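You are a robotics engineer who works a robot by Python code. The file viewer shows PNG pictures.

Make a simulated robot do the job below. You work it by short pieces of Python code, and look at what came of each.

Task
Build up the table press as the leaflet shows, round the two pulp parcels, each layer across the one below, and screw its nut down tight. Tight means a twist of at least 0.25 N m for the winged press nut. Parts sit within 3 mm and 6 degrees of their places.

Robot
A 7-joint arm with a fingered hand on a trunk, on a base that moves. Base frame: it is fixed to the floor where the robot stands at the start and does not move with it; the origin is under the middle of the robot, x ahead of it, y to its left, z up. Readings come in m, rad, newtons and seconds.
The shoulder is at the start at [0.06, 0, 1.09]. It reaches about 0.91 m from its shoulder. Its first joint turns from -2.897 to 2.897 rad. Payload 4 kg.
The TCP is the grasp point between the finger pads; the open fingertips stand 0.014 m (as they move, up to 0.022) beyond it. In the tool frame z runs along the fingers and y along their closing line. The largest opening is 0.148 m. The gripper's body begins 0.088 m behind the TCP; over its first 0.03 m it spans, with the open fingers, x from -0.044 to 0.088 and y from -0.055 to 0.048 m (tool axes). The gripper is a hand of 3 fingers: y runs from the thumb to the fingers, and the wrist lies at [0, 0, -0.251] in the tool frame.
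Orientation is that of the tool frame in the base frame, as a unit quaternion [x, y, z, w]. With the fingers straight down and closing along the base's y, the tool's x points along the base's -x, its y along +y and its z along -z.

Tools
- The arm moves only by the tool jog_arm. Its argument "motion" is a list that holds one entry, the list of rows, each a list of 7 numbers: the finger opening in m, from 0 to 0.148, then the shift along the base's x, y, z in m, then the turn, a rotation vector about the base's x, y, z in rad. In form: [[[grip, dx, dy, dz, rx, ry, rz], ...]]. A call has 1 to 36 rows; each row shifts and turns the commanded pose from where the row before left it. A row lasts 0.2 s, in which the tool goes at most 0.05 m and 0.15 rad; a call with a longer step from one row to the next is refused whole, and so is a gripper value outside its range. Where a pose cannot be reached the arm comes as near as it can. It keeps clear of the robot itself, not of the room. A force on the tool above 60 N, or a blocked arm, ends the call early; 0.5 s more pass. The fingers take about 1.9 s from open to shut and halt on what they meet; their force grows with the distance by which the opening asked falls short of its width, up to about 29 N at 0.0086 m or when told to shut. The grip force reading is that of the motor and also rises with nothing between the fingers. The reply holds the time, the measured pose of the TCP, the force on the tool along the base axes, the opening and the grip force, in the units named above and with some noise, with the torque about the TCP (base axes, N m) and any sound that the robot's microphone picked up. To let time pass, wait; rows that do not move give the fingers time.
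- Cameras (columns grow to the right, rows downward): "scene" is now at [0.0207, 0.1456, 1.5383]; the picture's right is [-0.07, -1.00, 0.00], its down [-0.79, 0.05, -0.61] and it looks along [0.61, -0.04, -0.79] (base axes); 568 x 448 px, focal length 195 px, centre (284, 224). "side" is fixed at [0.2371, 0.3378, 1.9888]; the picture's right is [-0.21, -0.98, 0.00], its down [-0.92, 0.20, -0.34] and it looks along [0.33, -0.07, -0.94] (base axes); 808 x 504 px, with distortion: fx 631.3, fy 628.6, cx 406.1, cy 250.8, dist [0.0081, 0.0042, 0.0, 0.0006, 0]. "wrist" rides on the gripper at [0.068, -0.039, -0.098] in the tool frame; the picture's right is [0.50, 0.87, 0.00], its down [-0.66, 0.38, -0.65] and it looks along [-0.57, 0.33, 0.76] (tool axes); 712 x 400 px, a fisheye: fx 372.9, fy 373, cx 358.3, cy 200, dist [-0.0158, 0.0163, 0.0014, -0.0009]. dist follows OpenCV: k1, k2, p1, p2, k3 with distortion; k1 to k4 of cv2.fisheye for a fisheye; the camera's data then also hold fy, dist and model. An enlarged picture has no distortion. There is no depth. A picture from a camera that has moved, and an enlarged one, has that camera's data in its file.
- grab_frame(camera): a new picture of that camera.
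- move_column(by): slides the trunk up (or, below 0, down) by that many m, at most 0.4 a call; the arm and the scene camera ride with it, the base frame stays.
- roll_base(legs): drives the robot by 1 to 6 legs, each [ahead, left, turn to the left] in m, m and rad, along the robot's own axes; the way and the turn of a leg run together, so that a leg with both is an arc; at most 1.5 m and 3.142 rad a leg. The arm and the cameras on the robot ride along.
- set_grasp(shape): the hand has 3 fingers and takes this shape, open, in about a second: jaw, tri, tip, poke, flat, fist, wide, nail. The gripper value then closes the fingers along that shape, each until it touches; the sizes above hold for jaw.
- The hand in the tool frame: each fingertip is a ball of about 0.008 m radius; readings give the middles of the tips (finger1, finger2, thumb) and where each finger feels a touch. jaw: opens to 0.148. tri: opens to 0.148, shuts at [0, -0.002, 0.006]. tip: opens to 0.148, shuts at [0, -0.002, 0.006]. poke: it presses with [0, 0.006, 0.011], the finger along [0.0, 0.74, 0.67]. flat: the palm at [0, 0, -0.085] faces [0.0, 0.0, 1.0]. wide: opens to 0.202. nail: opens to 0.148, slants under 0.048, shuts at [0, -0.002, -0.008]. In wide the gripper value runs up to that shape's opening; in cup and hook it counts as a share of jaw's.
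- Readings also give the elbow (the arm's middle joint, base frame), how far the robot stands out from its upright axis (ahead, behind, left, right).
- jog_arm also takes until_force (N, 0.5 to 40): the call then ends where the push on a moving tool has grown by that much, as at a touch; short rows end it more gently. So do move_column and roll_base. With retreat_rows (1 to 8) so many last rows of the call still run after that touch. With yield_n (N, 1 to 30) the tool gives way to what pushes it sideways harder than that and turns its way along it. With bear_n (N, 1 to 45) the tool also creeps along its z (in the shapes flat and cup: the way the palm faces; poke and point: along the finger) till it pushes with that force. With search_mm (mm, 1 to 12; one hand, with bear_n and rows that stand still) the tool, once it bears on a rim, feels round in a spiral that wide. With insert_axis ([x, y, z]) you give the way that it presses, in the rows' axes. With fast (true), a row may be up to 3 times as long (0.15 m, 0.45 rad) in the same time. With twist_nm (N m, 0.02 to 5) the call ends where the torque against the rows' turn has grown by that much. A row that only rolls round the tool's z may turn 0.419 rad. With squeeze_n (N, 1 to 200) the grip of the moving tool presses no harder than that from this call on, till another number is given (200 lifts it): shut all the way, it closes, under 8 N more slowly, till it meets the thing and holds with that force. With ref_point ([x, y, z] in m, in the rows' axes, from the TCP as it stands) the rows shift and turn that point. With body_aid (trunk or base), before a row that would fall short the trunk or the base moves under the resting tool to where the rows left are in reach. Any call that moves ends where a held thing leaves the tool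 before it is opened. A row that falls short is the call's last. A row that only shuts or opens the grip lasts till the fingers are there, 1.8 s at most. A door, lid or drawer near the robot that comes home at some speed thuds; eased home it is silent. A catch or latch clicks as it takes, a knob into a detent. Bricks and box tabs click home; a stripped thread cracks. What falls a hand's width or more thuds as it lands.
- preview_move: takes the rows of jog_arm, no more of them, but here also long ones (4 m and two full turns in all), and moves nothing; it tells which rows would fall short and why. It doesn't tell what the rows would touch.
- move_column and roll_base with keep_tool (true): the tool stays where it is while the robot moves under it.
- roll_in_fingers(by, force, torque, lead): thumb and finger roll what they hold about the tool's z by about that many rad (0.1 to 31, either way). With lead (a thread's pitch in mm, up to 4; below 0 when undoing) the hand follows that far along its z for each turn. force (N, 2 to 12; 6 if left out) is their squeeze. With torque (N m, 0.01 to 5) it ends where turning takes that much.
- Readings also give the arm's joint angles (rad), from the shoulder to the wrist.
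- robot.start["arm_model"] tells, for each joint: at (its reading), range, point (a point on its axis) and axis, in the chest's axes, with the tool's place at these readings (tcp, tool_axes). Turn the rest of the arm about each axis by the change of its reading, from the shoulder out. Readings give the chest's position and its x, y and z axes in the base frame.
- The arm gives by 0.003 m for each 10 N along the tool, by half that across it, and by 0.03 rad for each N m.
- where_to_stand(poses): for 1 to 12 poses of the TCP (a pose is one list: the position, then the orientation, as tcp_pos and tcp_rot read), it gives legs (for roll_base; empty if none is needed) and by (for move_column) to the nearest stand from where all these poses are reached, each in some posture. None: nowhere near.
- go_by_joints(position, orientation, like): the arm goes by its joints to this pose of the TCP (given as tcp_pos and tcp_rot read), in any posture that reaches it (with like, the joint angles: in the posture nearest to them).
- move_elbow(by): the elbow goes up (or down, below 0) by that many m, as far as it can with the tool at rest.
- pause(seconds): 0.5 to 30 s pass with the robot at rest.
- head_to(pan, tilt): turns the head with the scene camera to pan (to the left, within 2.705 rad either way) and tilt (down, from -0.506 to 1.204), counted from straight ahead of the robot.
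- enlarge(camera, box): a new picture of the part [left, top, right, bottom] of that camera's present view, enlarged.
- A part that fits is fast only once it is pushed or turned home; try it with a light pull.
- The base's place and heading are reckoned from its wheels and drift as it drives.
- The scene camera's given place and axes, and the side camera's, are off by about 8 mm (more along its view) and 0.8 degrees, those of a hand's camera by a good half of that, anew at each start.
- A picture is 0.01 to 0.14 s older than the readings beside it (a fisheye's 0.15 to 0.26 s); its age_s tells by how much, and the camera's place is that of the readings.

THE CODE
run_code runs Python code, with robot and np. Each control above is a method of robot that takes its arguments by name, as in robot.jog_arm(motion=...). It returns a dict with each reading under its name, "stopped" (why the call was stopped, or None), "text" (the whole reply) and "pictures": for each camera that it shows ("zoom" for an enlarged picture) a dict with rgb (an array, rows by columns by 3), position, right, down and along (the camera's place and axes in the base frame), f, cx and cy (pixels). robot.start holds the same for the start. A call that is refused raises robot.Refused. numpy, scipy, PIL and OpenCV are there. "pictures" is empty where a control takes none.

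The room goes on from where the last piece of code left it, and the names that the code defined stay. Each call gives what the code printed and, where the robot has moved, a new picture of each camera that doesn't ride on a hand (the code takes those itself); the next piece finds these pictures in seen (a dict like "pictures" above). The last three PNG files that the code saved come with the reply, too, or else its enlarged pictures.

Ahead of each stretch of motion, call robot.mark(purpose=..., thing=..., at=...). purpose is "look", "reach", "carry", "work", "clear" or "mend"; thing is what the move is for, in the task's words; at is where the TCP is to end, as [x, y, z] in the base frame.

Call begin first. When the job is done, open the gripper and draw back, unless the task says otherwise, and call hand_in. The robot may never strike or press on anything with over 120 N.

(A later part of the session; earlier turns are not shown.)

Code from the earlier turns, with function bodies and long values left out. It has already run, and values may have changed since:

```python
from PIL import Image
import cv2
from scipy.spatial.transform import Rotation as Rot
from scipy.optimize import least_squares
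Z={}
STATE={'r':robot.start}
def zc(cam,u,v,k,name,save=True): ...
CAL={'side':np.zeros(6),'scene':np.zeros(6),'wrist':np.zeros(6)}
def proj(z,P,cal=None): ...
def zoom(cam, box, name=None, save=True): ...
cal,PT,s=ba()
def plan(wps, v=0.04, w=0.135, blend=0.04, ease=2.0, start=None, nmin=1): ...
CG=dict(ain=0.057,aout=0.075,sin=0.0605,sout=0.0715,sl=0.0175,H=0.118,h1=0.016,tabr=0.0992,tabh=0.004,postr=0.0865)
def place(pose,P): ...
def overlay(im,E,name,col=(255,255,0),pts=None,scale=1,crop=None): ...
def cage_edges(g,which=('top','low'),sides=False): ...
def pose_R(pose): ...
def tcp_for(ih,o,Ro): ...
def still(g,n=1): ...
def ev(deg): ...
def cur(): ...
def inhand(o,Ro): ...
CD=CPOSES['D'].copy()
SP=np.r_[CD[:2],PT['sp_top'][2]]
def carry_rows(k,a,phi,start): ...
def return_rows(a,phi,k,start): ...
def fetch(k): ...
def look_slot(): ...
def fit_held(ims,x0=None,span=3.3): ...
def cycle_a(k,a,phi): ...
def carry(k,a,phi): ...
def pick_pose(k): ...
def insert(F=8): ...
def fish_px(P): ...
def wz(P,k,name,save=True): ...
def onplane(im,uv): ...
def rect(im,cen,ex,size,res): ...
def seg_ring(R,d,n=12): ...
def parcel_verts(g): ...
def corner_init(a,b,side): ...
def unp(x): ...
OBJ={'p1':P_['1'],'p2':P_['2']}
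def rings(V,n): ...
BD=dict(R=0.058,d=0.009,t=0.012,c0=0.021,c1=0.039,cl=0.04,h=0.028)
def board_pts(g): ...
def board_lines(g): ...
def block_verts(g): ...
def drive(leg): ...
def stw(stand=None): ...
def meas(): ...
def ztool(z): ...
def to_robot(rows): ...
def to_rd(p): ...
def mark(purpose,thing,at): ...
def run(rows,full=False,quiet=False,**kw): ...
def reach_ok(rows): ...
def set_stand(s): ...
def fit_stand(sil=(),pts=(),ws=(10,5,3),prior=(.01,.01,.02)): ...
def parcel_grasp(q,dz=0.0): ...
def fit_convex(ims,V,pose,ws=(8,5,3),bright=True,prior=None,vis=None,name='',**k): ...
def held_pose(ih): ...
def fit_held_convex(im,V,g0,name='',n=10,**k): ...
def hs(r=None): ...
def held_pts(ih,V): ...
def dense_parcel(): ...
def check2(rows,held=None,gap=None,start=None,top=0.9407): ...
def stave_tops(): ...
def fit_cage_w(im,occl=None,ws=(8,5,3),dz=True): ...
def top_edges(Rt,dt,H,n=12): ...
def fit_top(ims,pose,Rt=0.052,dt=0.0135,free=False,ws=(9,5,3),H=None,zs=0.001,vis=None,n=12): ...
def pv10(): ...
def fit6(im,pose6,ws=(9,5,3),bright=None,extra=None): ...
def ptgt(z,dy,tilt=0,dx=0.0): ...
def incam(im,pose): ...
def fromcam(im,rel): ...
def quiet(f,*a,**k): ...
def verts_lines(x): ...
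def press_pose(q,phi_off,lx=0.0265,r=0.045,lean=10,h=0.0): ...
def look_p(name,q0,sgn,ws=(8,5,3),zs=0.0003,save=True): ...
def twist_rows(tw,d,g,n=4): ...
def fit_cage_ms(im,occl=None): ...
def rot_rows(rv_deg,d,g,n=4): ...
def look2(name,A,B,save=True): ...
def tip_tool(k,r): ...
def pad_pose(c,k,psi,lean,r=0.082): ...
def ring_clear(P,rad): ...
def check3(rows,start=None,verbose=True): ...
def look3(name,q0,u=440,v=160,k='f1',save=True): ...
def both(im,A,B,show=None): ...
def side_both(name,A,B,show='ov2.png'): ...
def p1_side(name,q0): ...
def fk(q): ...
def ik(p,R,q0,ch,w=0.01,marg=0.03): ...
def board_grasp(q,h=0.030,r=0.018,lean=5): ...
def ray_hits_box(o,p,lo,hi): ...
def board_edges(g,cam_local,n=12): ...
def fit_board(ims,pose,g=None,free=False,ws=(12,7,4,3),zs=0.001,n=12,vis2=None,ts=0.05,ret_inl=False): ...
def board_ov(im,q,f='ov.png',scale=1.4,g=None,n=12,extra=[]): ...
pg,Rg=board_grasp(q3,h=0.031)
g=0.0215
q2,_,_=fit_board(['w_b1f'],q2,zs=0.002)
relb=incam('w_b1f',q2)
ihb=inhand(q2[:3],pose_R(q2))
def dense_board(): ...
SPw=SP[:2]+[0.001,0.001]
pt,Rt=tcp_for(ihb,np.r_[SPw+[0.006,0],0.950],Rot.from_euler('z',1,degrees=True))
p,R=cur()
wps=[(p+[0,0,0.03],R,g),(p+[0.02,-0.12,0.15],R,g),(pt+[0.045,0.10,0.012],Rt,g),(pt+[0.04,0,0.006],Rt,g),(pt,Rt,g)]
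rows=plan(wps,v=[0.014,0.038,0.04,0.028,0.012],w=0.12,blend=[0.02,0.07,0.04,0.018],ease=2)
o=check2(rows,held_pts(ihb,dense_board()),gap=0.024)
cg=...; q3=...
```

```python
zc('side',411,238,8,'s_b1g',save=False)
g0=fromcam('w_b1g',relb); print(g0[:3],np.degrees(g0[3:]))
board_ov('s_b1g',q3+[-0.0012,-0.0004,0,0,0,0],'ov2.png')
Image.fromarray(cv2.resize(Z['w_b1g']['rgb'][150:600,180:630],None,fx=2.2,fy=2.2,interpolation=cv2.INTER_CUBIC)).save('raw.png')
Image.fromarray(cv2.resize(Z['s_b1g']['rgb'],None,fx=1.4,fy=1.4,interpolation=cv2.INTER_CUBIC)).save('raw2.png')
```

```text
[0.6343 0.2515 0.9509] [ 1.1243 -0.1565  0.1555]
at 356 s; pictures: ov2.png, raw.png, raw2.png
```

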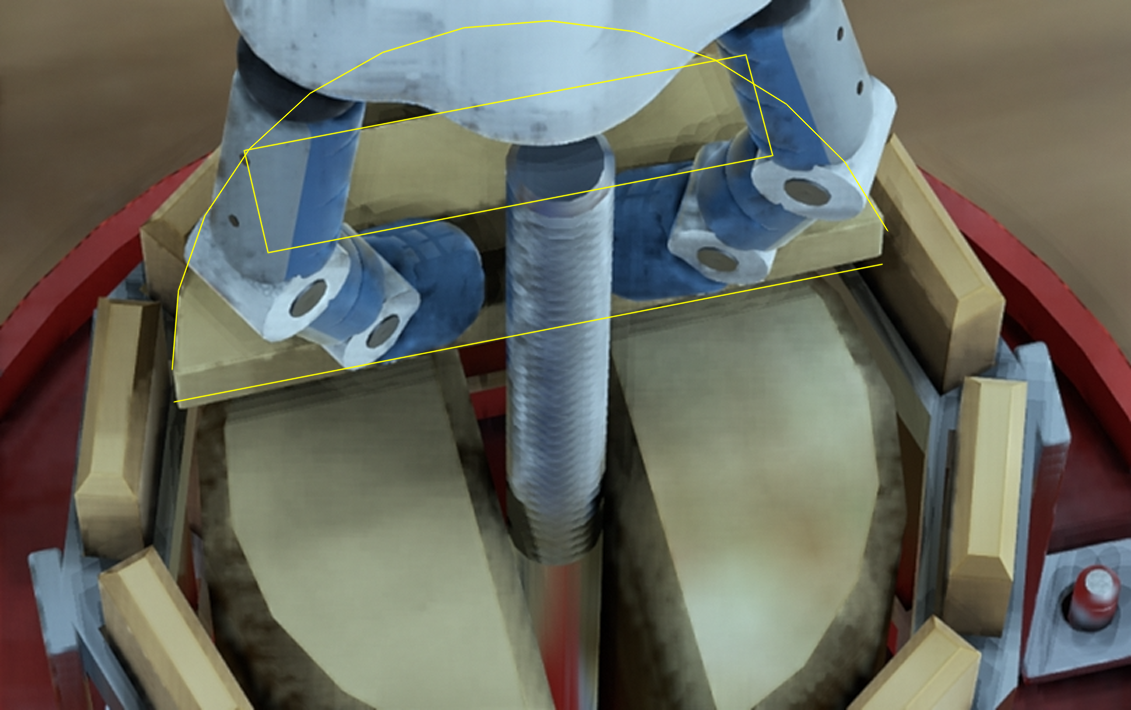

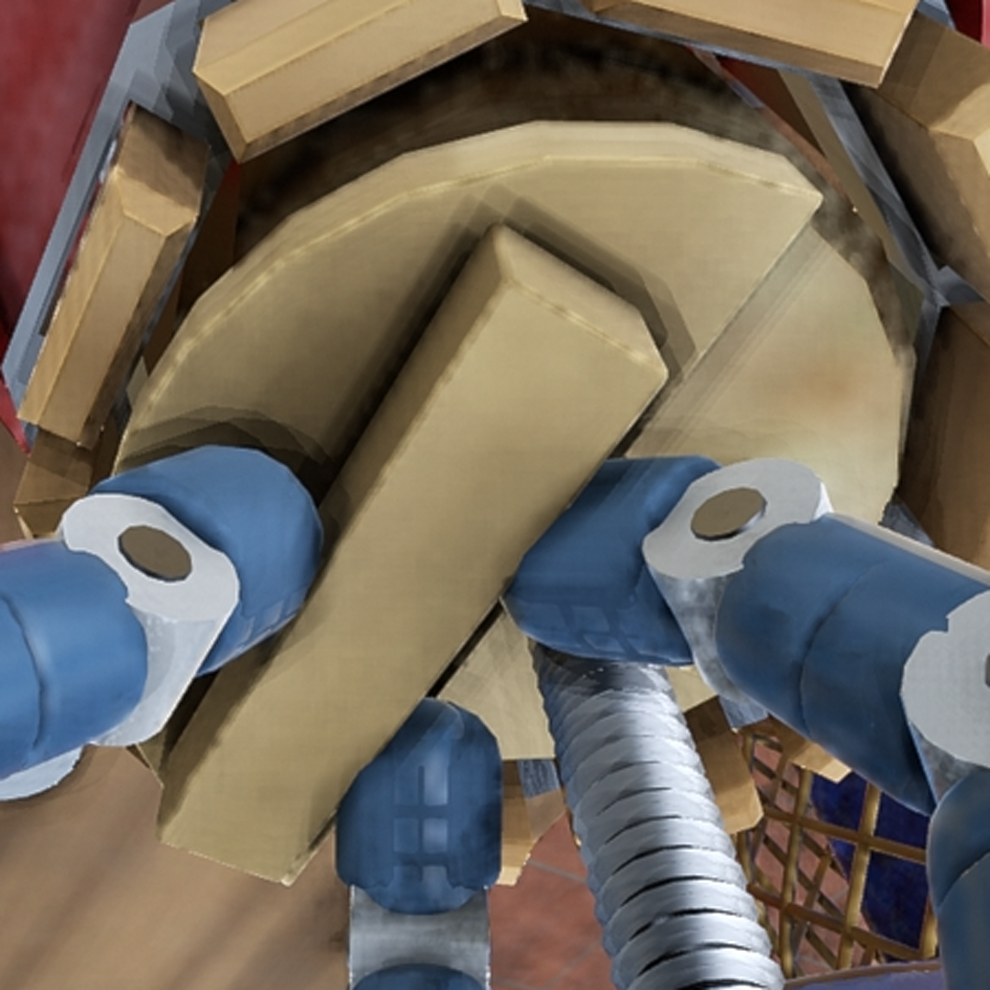

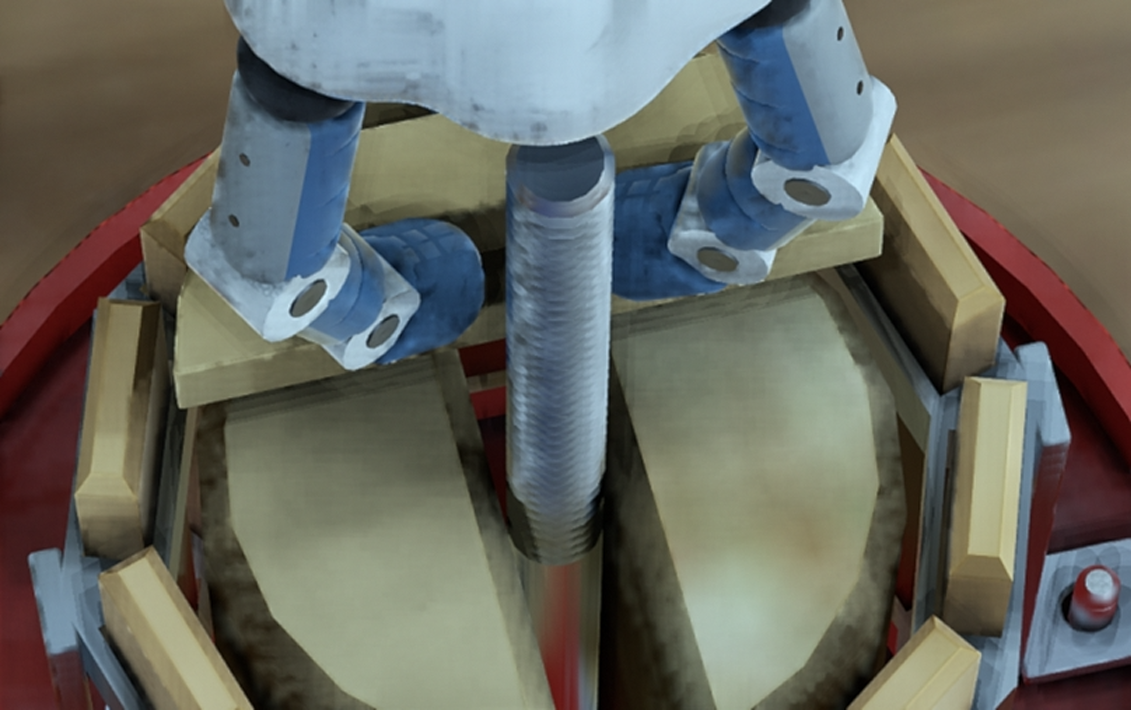

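```python
w_=np.sqrt(BD['R']**2-BD['d']**2)
Pw=np.array([[BD['c1'],-BD['cl'],BD['h']],[BD['c0'],-BD['cl'],BD['h']],[BD['c1'],BD['cl'],BD['h']],[BD['c0'],BD['cl'],BD['h']],[BD['d'],-w_,BD['t']],[BD['d'],-w_,0],[BD['c1'],-BD['cl'],BD['t']]])
Uw=np.array([(510,283),(668,368),(159,840),(290,885),(823,197),(783,157),(498,223)])/2.2+[180,150]
Ps=np.array([[BD['d'],w_,0],[BD['d'],-w_,0],[BD['d'],w_,BD['t']],[BD['d'],-w_,BD['t']]]); Us=np.array([(178,409),(882,256),(175,375),(884,221)])/1.4
cgs=fit_cage_w('s_b1g'); ds=(cgs-CD)[:3]-(cg-CD)[:3]
s=least_squares(lambda x:np.r_[(proj('w_b1g',place(x,Pw))-Uw).ravel(),(proj('s_b1g',place(x,Ps)+ds)-Us).ravel()*0.5],g0,x_scale=0.001); x=s.x
print(x[:3],np.degrees(x[3:]).round(2),s.fun.round(1))
q3,_,_=fit_board(['w_b1g'],x,zs=0.002,ws=(4,3)); board_ov('w_b1g',q3); print('rel',q3[:3]-(cg-CD)[:3]-np.r_[SP[:2],0], 'side res',(proj('s_b1g',place(q3,Ps)+ds)-Us).round(1))
```

```text
s_b1g frame seen - model [ 0.0021  0.0008 -0.0038 -0.0008] n 69 med 0.32
[0.6335 0.2522 0.9506] [1.15 0.27 1.88] [ 0.2 -1.9  2.8  3.3 -0.6  1.3 -1.4 -0.2  0.  -1.   0.8  0.7 -3.7 -2.7 -0.2  1.  -0.5  0.2 -0.4  2.5 -0.   1.5]
['w_b1g'] [0.6336 0.2519 0.9517] [0.95 0.25 3.25] n [87] inl 78 med 0.17 
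rel [0.0045 0.0002 0.9514] side res [[ 0.9 -1.3]
 [ 1.1 -1.3]
 [ 0.3  0.5]
 [ 1.8  0.3]]
at 356 s; pictures: ov.png
```

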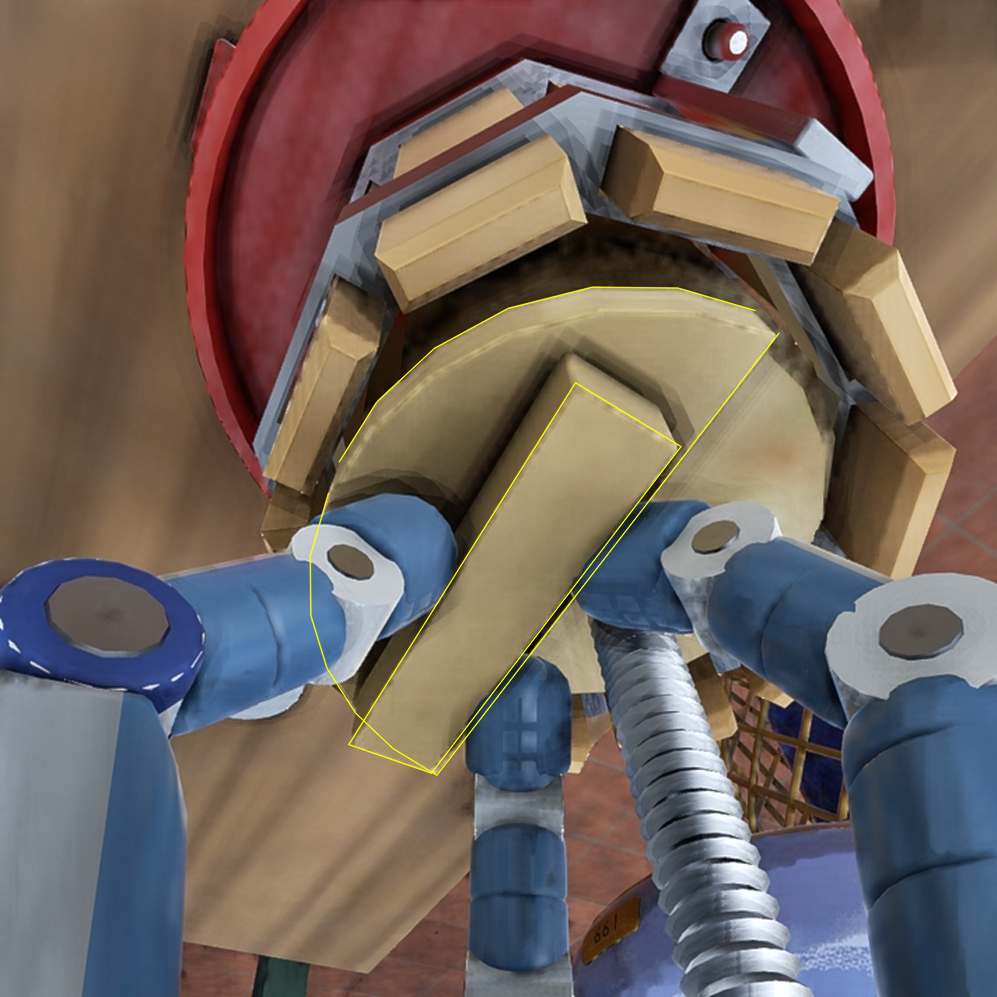

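```python
relb=incam('w_b1g',q3); p,R=cur()
rows=plan([(p+[-0.0034,-0.0007,-0.008],R,g),(p+[-0.0038,-0.0007,-0.0205],R,g)],v=[0.004,0.0025],blend=0.002,ease=1.2); print(len(rows))
r=run(rows+still(g,1),quiet=True,until_force=2.5); hs(); print(meas()[0])
zc('wrist',356,130,1.7,'w_b1h',save=False)
q4,_,_=fit_board(['w_b1h'],fromcam('w_b1h',relb),zs=0.002,ws=(6,4,3)); cg=fit_cage_ms('w_b1h')
board_ov('w_b1h',q4,extra=list(place(cg,cage_edges(CG)))[:20]); print('rel',q4[:3]-(cg-CD)[:3]-np.r_[SP[:2],0])
```

```text
9
t 358.2 stop stopped in row 10: the force on the tool changed by as much as was asked; the commanded pose now lies on the row's line, as far along as the tool got | tcp [0.6492 0.2454 0.9594] phi -179.43 zaxis [-0.0834  0.001  -0.9965] | F [0.2, 0.1, 0.0] M [0.01, -0.07, 0.02] gap 0.0248 gf 3.1
358.2 stopped in row 10: the force on the tool changed by as much as was asked; the commanded pose now lies on the row's line, as far along as the tool got gap 0.0248 gf 3.1 [[0.0162, 0.009, 0.0046], [-0.0152, 0.0101, 0.0048], [0.0001, -0.0204, 0.0058]] touch [[0.0159, 0.0024, 0.0051], [-0.0159, 0.0023, 0.0047], [-0.0004, -0.0152, 0.0057]] F [0.2, 0.1, 0.0] [0.01, -0.07, 0.02]
[0.6518 0.2489 0.9594]
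['w_b1h'] [0.6305 0.249  0.9328] [0.98 0.39 0.87] n [93] inl 86 med 0.12 
w_b1h frame seen - model [0.0016 0.0002 0.0007 0.0009] inl 71
rel [ 0.0016 -0.001   0.9321]
at 358 s; pictures: scene, side, ov.png
```

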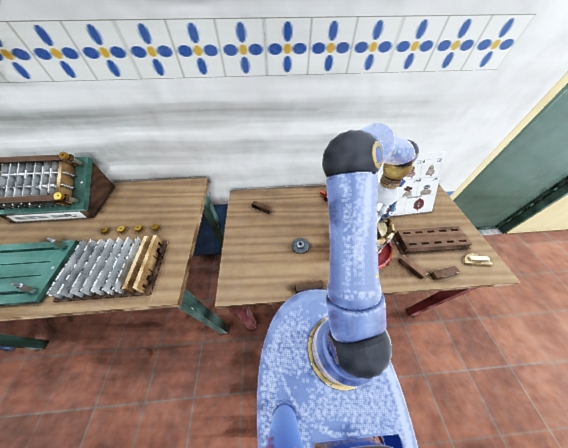

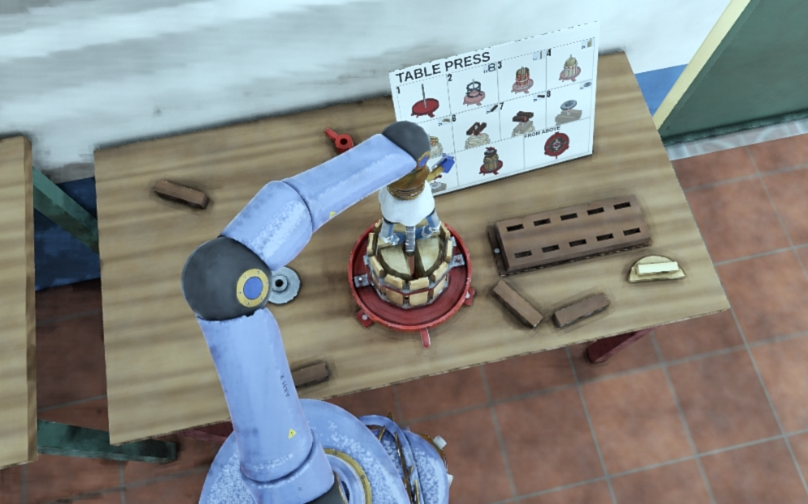

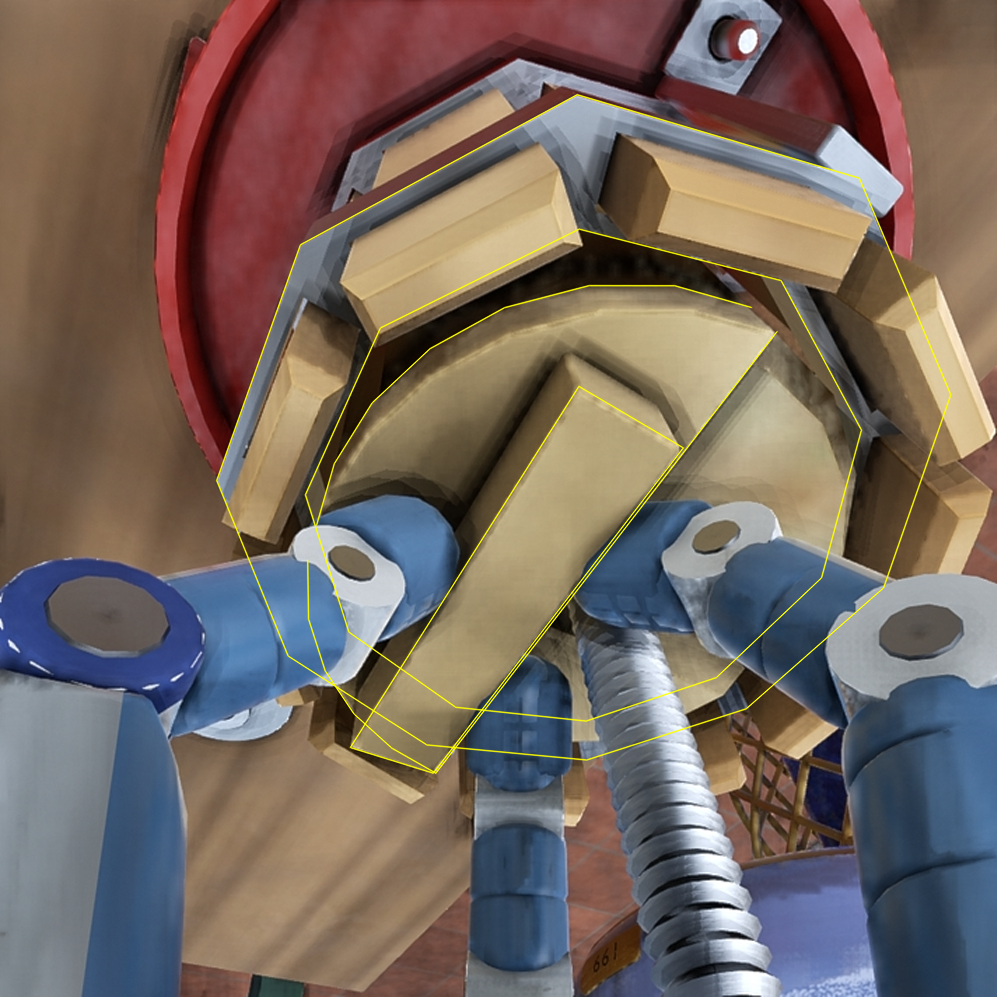

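```python
r=run([[g,-0.0005,0.0001,0,0,0,0]]*2,quiet=True)
p,R=cur(); mark('clear','half board 1',p+[0,0,0.125])
r=run(still(0.042,1),quiet=True); hs()
rows=plan([(p+[0,0,0.03],R,0.044),(p+[0.004,0,0.125],R,0.050)],v=[0.012,0.03],blend=0.01,ease=1.5); rows=[[0.042]+x[1:] for x in rows]
r=run(rows+still(0.042,1),quiet=True); hs(); print(meas()[0])
zc('wrist',356,100,2.0,'w_b1i',save=False); zc('side',411,244,7,'s_b1i',save=False)
for im,f in (('w_b1i','ov.png'),('s_b1i','ov2.png')):
    cg=fit_cage_ms(im); d=cg-CD
    q5,_,_=fit_board([im],np.r_[SP[:2]+[0.001,-0.001],0.9296,0.017]+d,zs=0.0003,ws=(8,5,3))
    board_ov(im,q5,f,extra=list(place(cg,cage_edges(CG)))[:20]); print('rel',q5[:3]-d[:3]-np.r_[SP[:2],0])
```

```text
360.7 None gap 0.0422 gf 0.0 [[0.0249, 0.0141, 0.0061], [-0.0253, 0.014, 0.0061], [0.0002, -0.0288, 0.0067]] touch [None, None, [0.0001, -0.0318, 0.0147]] F [0.26, 0.01, 1.4] [0.01, -0.02, -0.01]
362.7 None gap 0.0431 gf 0.0 [[0.0249, 0.0141, 0.0061], [-0.0253, 0.014, 0.0061], [0.0002, -0.0288, 0.0067]] touch None F [-0.1, 0.7, 0.3] [-0.02, 0.0, 0.02]
[0.655  0.2519 1.0835]
w_b1i frame seen - model [ 0.0022 -0.0001  0.0018  0.0005] inl 58
['w_b1i'] [0.6304 0.2488 0.9334] [1.11] n [143] inl 141 med 0.09 
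rel [ 0.0008 -0.001   0.9315]
s_b1i frame seen - model [ 0.0037 -0.0024 -0.002   0.0016] inl 59
['s_b1i'] [0.6291 0.2502 0.9298] [1.08] n [149] inl 141 med 0.09 
rel [-0.002   0.0027  0.9317]
at 363 s; pictures: scene, side, ov.png, ov2.png
```

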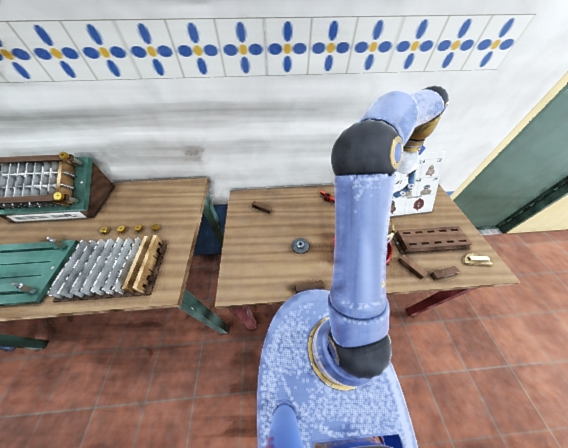

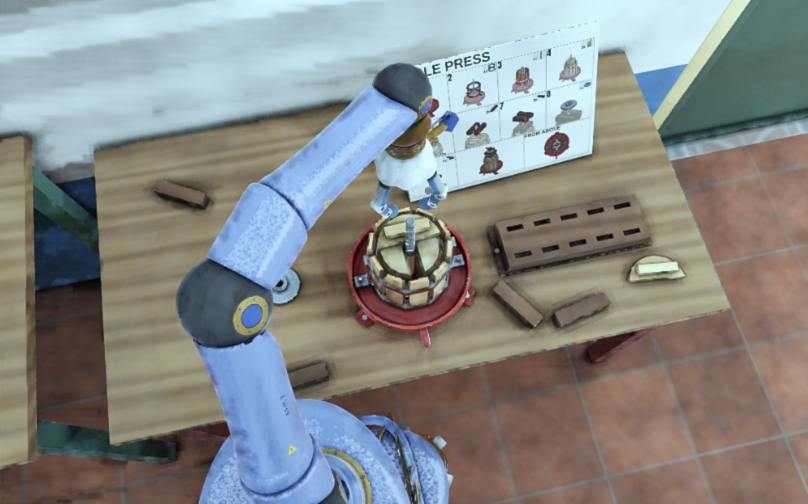

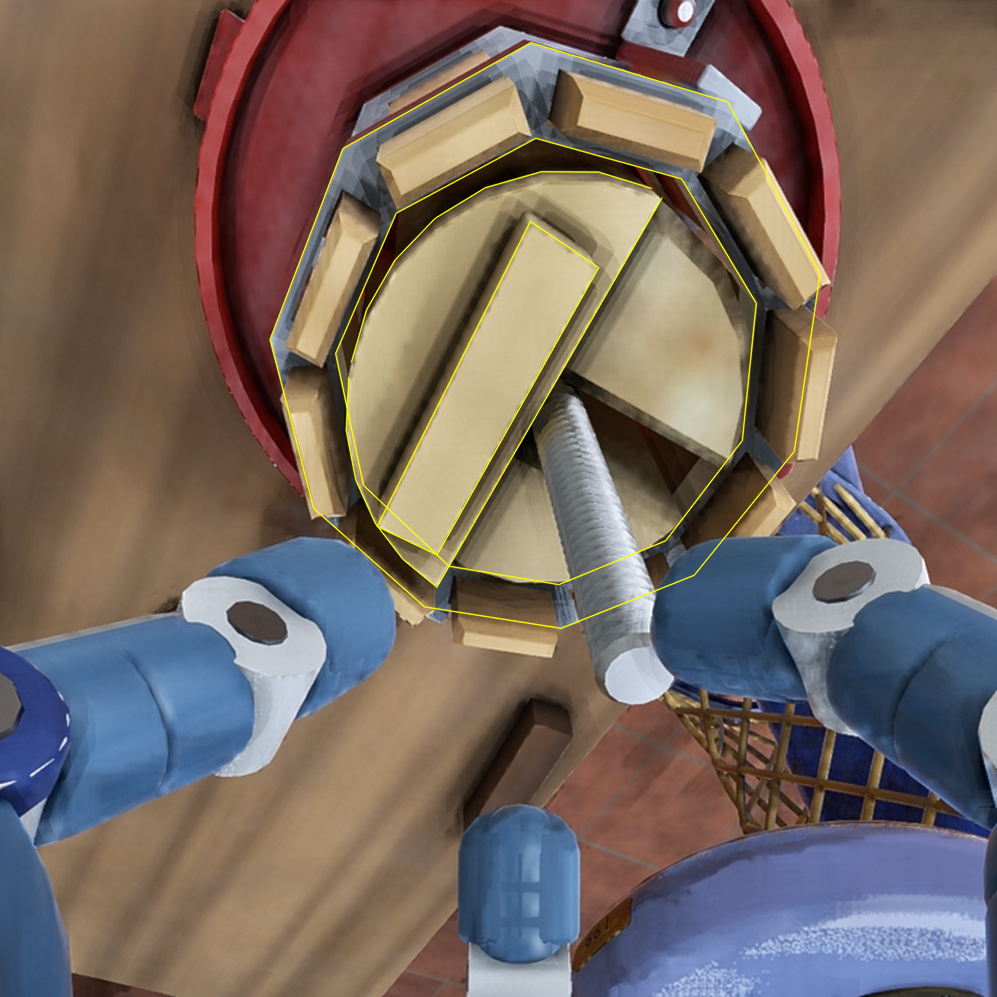

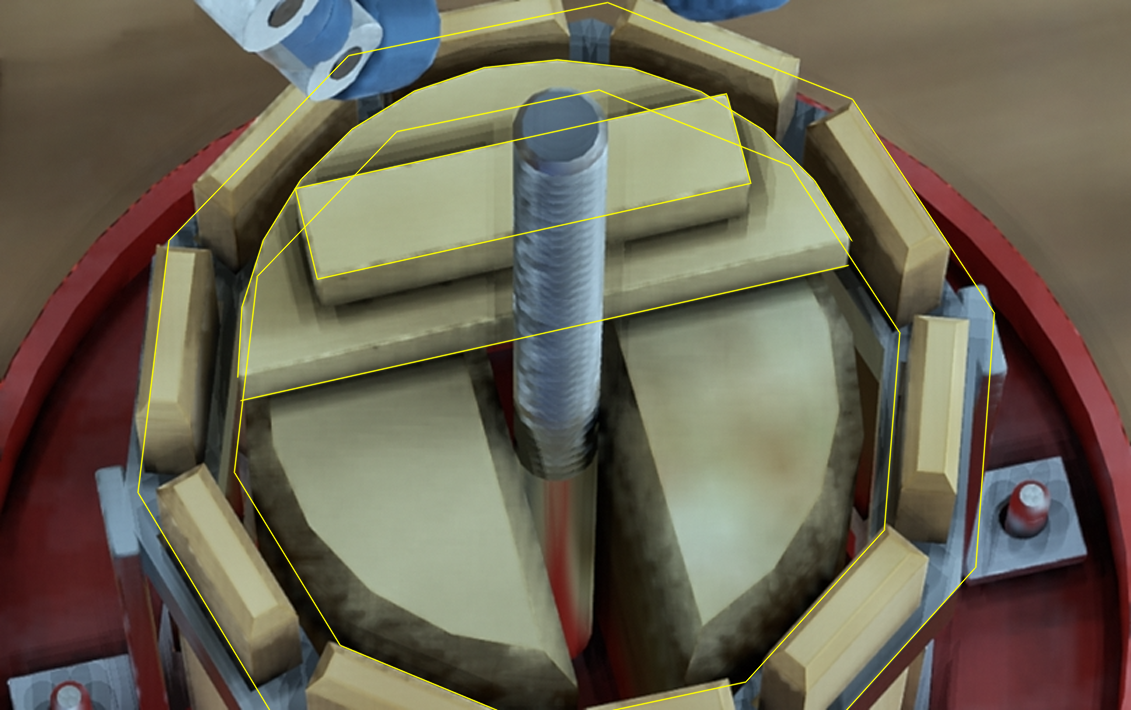

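```python
B1=np.r_[SP[:2]+[0.001,-0.001],0.9308,np.radians(1.1)]
print(CAL); print(STATE['stand'])
```

```text
{'side': array([ 0.0063,  0.0001,  0.0018, -0.0048, -0.0018,  0.0013]), 'scene': array([-0.0027,  0.0044,  0.0059, -0.002 ,  0.004 ,  0.0111]), 'wrist': array([ 0.0023,  0.0035, -0.006 , -0.0029,  0.0015,  0.0041]), 'st0': array([ 0.0009, -0.0006, -0.0006]), 'st1': array([0., 0., 0.]), 'st9': array([-0.0009,  0.0042, -0.0023]), 'p0': array([ 0.0012, -0.    ,  0.    ,  0.0003,  0.0006,  0.    ]), 'p2.1': array([-0.0008, -0.0001,  0.0006,  0.0006, -0.001 ,  0.0015]), 'p20.3': array([0.    , 0.0007, 0.0005, 0.0005, 0.0008, 0.0003]), 'p30.1': array([ 0.0002, -0.0001,  0.0001,  0.0001, -0.0003, -0.    ]), 'p35.1': array([-0.001 , -0.0002, -0.0012, -0.0001,  0.0022, -0.0008]), 'p7.1': array([ 0.0004,  0.    , -0.0002,  0.0004,  0.0001, -0.0008]), 'p9.1': array([-0.0001, -0.0004,  0.    , -0.0003,  0.0002,  0.0008]), 'st2': array([0.0026, 0.0035, 0.002 ])}
2
at 363 s; pictures: none, as the robot has not moved
```

```python
zc('scene',367,238,5,'c_before',save=False)
mark('reach','half board 2',[0.531,-0.246,0.773])
r=drive([0,-0.19,0]); print(meas()[0])
zc('scene',310,235,2.6,'c_s3',save=False); zc('wrist',356,170,1.2,'w_s3',save=False)
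ptsw=np.array([PT[k] for k in ('sp_top','pinL','pinR','scrL','scrR','rackscr','plate','nut')])
overlay('c_s3',list(place(CD,cage_edges(CG)))[:20]+[place(OBJ['b2'],x) for x in board_lines(BD)],'ov.png',pts=ptsw,scale=2)
overlay('w_s3',list(place(CD,cage_edges(CG)))[:20],'ov2.png',pts=ptsw,scale=1.4)
```

```text
t 364.6 stop None | tcp [0.653  0.0576 1.0836] phi -179.27 zaxis [-0.0848 -0.0005 -0.9964] | F [0.6, 0.1, -0.8] M [0.0, -0.01, 0.0] gap 0.0431 gf 0.1
[0.1798, 0.2839, 1.0918] [1.0, -0.0008, -0.0001] [0.1791, 0.282, 0.002]
[0.656  0.0611 1.0836]
at 365 s; pictures: scene, side, ov.png, ov2.png
```

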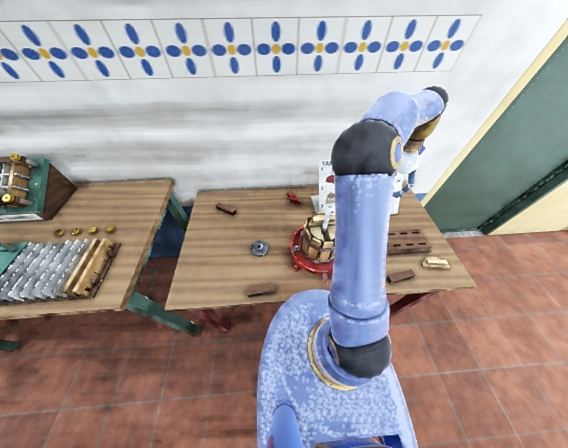

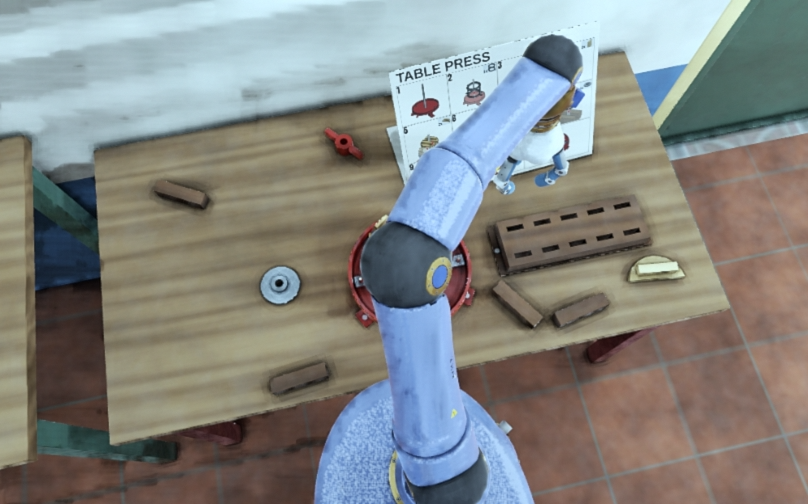

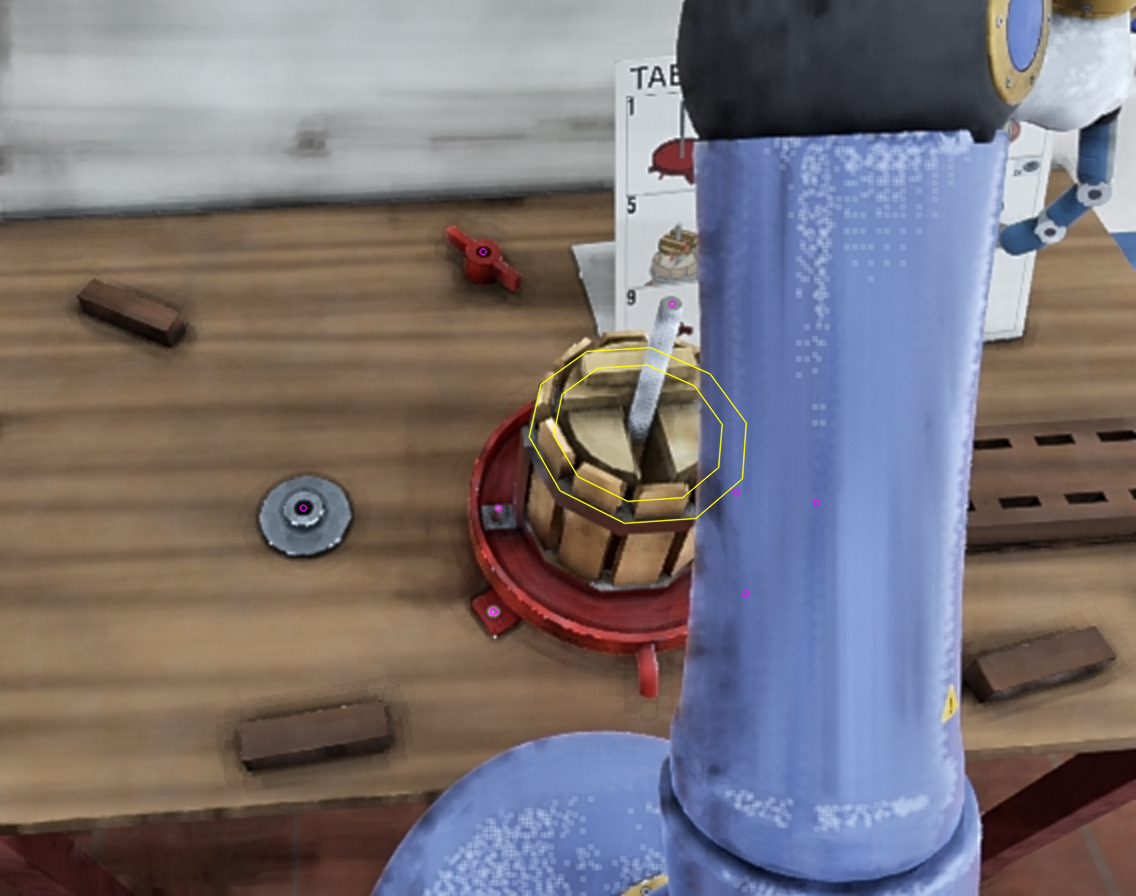

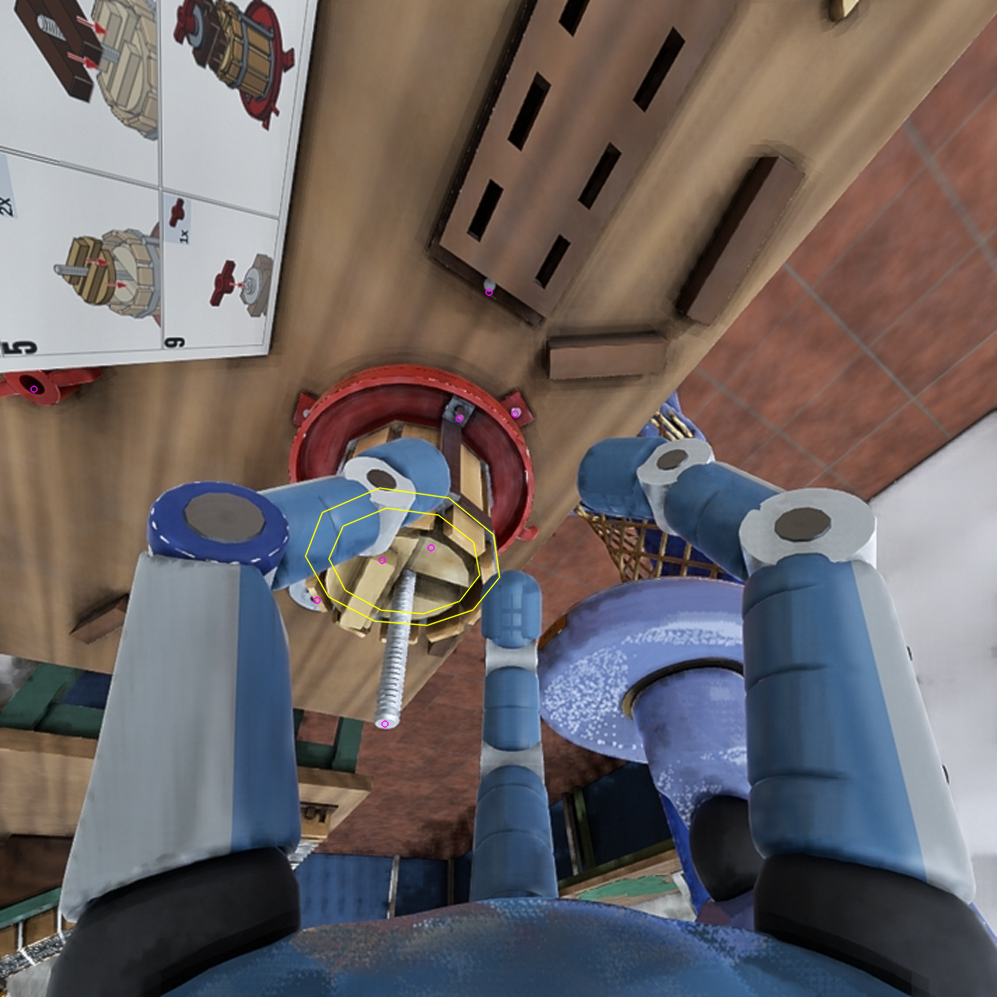

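```python
def wbox(P,k,name,save=True):
    u=fish_px(P); w=712/k; l=min(max(u[0]-w/2,0),712-w); t=min(max(u[1]-w/2,0),400-w) if w<400 else 0
    return zoom('wrist',[l,t,l+w,t+min(w,400)],name,save)
zoom('wrist',[120,0,270,150],'w_leaf')
zoom('wrist',[0,0,150,150],'w_leaf2')
zoom('wrist',[350,30,520,200],'w_CD')
```

```text
at 365 s; pictures: w_leaf.png, w_leaf2.png, w_CD.png
```

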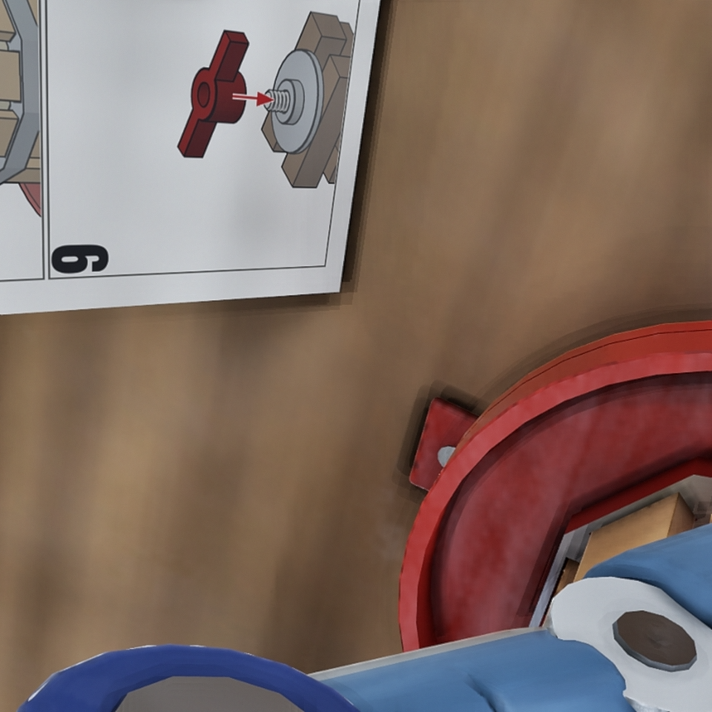

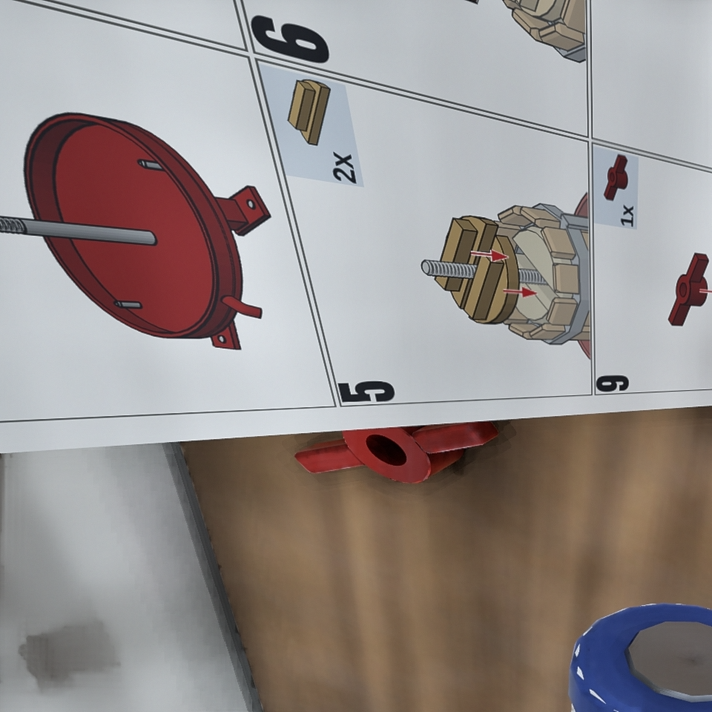

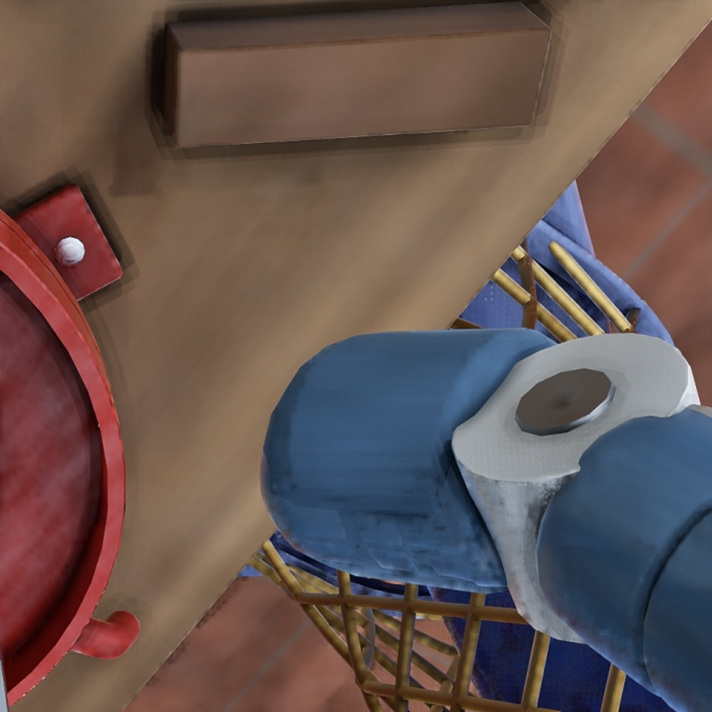

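```python
pg,Rg=board_grasp(OBJ['b2'],h=0.031); print(pg)
p,R=cur()
wps=[(pg+[0.02,0.05,0.12],Rg,0.056),(pg+[0,0,0.045],Rg,0.056)]
rows=plan(wps,v=[0.045,0.03],w=0.12,blend=0.05,ease=2); rows=[[0.056]+x[1:] for x in rows]
if reach_ok(rows):
    r=run(rows+still(0.056,1),quiet=True); hs(); print(meas()[0]-pg,r['joint angles'])
    zc('wrist',356,130,1.9,'w_b2',save=False)
    qb,_,_=fit_board(['w_b2'],OBJ['b2'],zs=0.002,ws=(16,10,6,3)); board_ov('w_b2',qb)
```

```text
[ 0.5311 -0.2463  0.7732]
367.8 None gap 0.056 gf 0.1 [[0.0311, 0.0177, 0.0059], [-0.0313, 0.0181, 0.0059], [0.0004, -0.0357, 0.0055]] touch None F [-0.7, 0.7, 0.4] [0.04, -0.02, -0.01]
[-0.0022  0.0029  0.0436] [0.717, 1.26, -0.775, 0.979, 0.719, 1.192, 1.904]
['w_b2'] [ 0.5085 -0.2436  0.7432] [-7.33] n [158] inl 144 med 0.14
at 368 s; pictures: scene, side, ov.png
```

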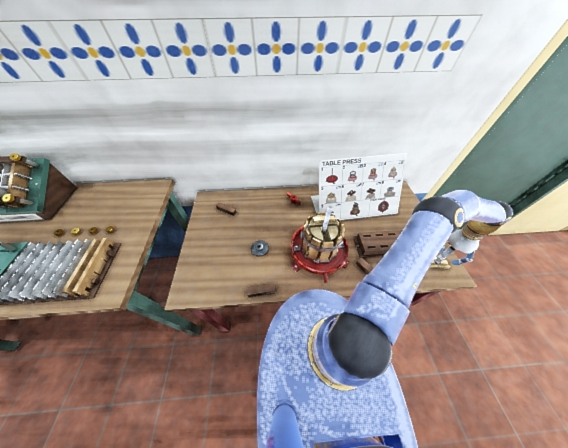

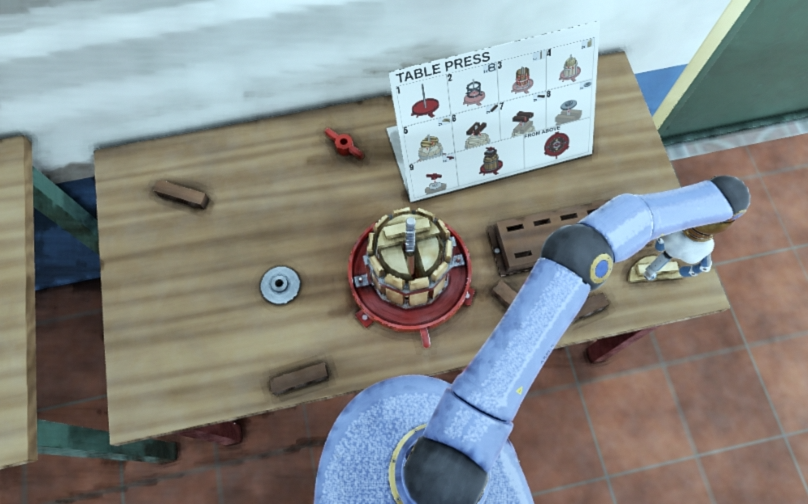

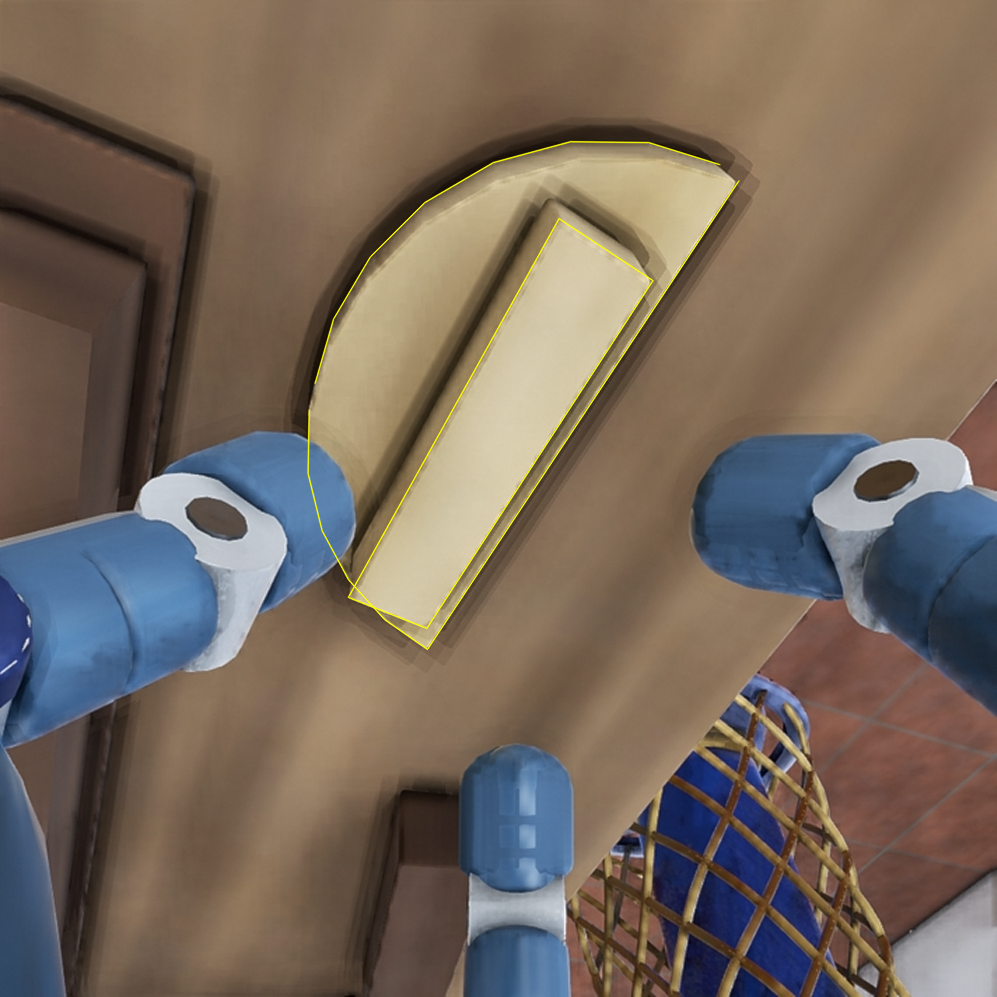

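```python
zoom('wrist',[330,120,610,400],'w_skirt',False)
pg,Rg=board_grasp(qb,h=0.031,r=0.022); print(pg, cur()[0]-meas()[0])
STATE['est']=((cur()[0]+meas()[0])/2,cur()[1])
rows=plan([(pg+[0,0,0.012],Rg,0.056),(pg,Rg,0.044)],v=[0.014,0.006],blend=0.005,ease=1.5); print(np.array(rows)[:,0])
rows=[[0.056 if x[0]>0.0525 else 0.046]+x[1:] for x in rows]
r=run(rows,quiet=True); hs(); print(meas()[0]-pg)
g=0.0215
r=run(still(g,4),quiet=True,squeeze_n=3); hs(); print(meas()[0]-pg)
zc('wrist',356,130,1.9,'w_b2b',save=False)
q2,_,_=fit_board(['w_b2b'],qb,zs=0.002); board_ov('w_b2b',q2); print(inhand(q2[:3],pose_R(q2))[0])
Image.fromarray(Z['w_skirt']['rgb']).save('skirt.png')
```

```text
[ 0.5304 -0.2464  0.7743] [ 0.0016 -0.002   0.0006]
[0.056  0.056  0.056  0.051  0.0459 0.044 ]
369.4 None gap 0.0458 gf 0.0 [[0.0248, 0.0147, 0.0058], [-0.0249, 0.014, 0.0056], [-0.0004, -0.0298, 0.005]] touch None F [0.2, 0.4, 0.4] [-0.03, 0.0, -0.02]
[0.0017 0.001  0.001 ]
371.1 None gap 0.0241 gf 3.2 [[0.0142, 0.0091, 0.005], [-0.0149, 0.0103, 0.0054], [0.0003, -0.0208, 0.006]] touch [[0.0152, 0.0033, 0.0064], [-0.0149, 0.0026, 0.0048], [-0.0004, -0.0147, 0.0069]] F [-0.04, -0.12, 0.11] [-0.02, 0.0, -0.01]
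[0.0018 0.0009 0.0013]
['w_b2b'] [ 0.5109 -0.2433  0.7429] [-7.19] n [107] inl 91 med 0.17 
[0.0005 0.0185 0.0345]
at 371 s; pictures: scene, side, ov.png, skirt.png
```

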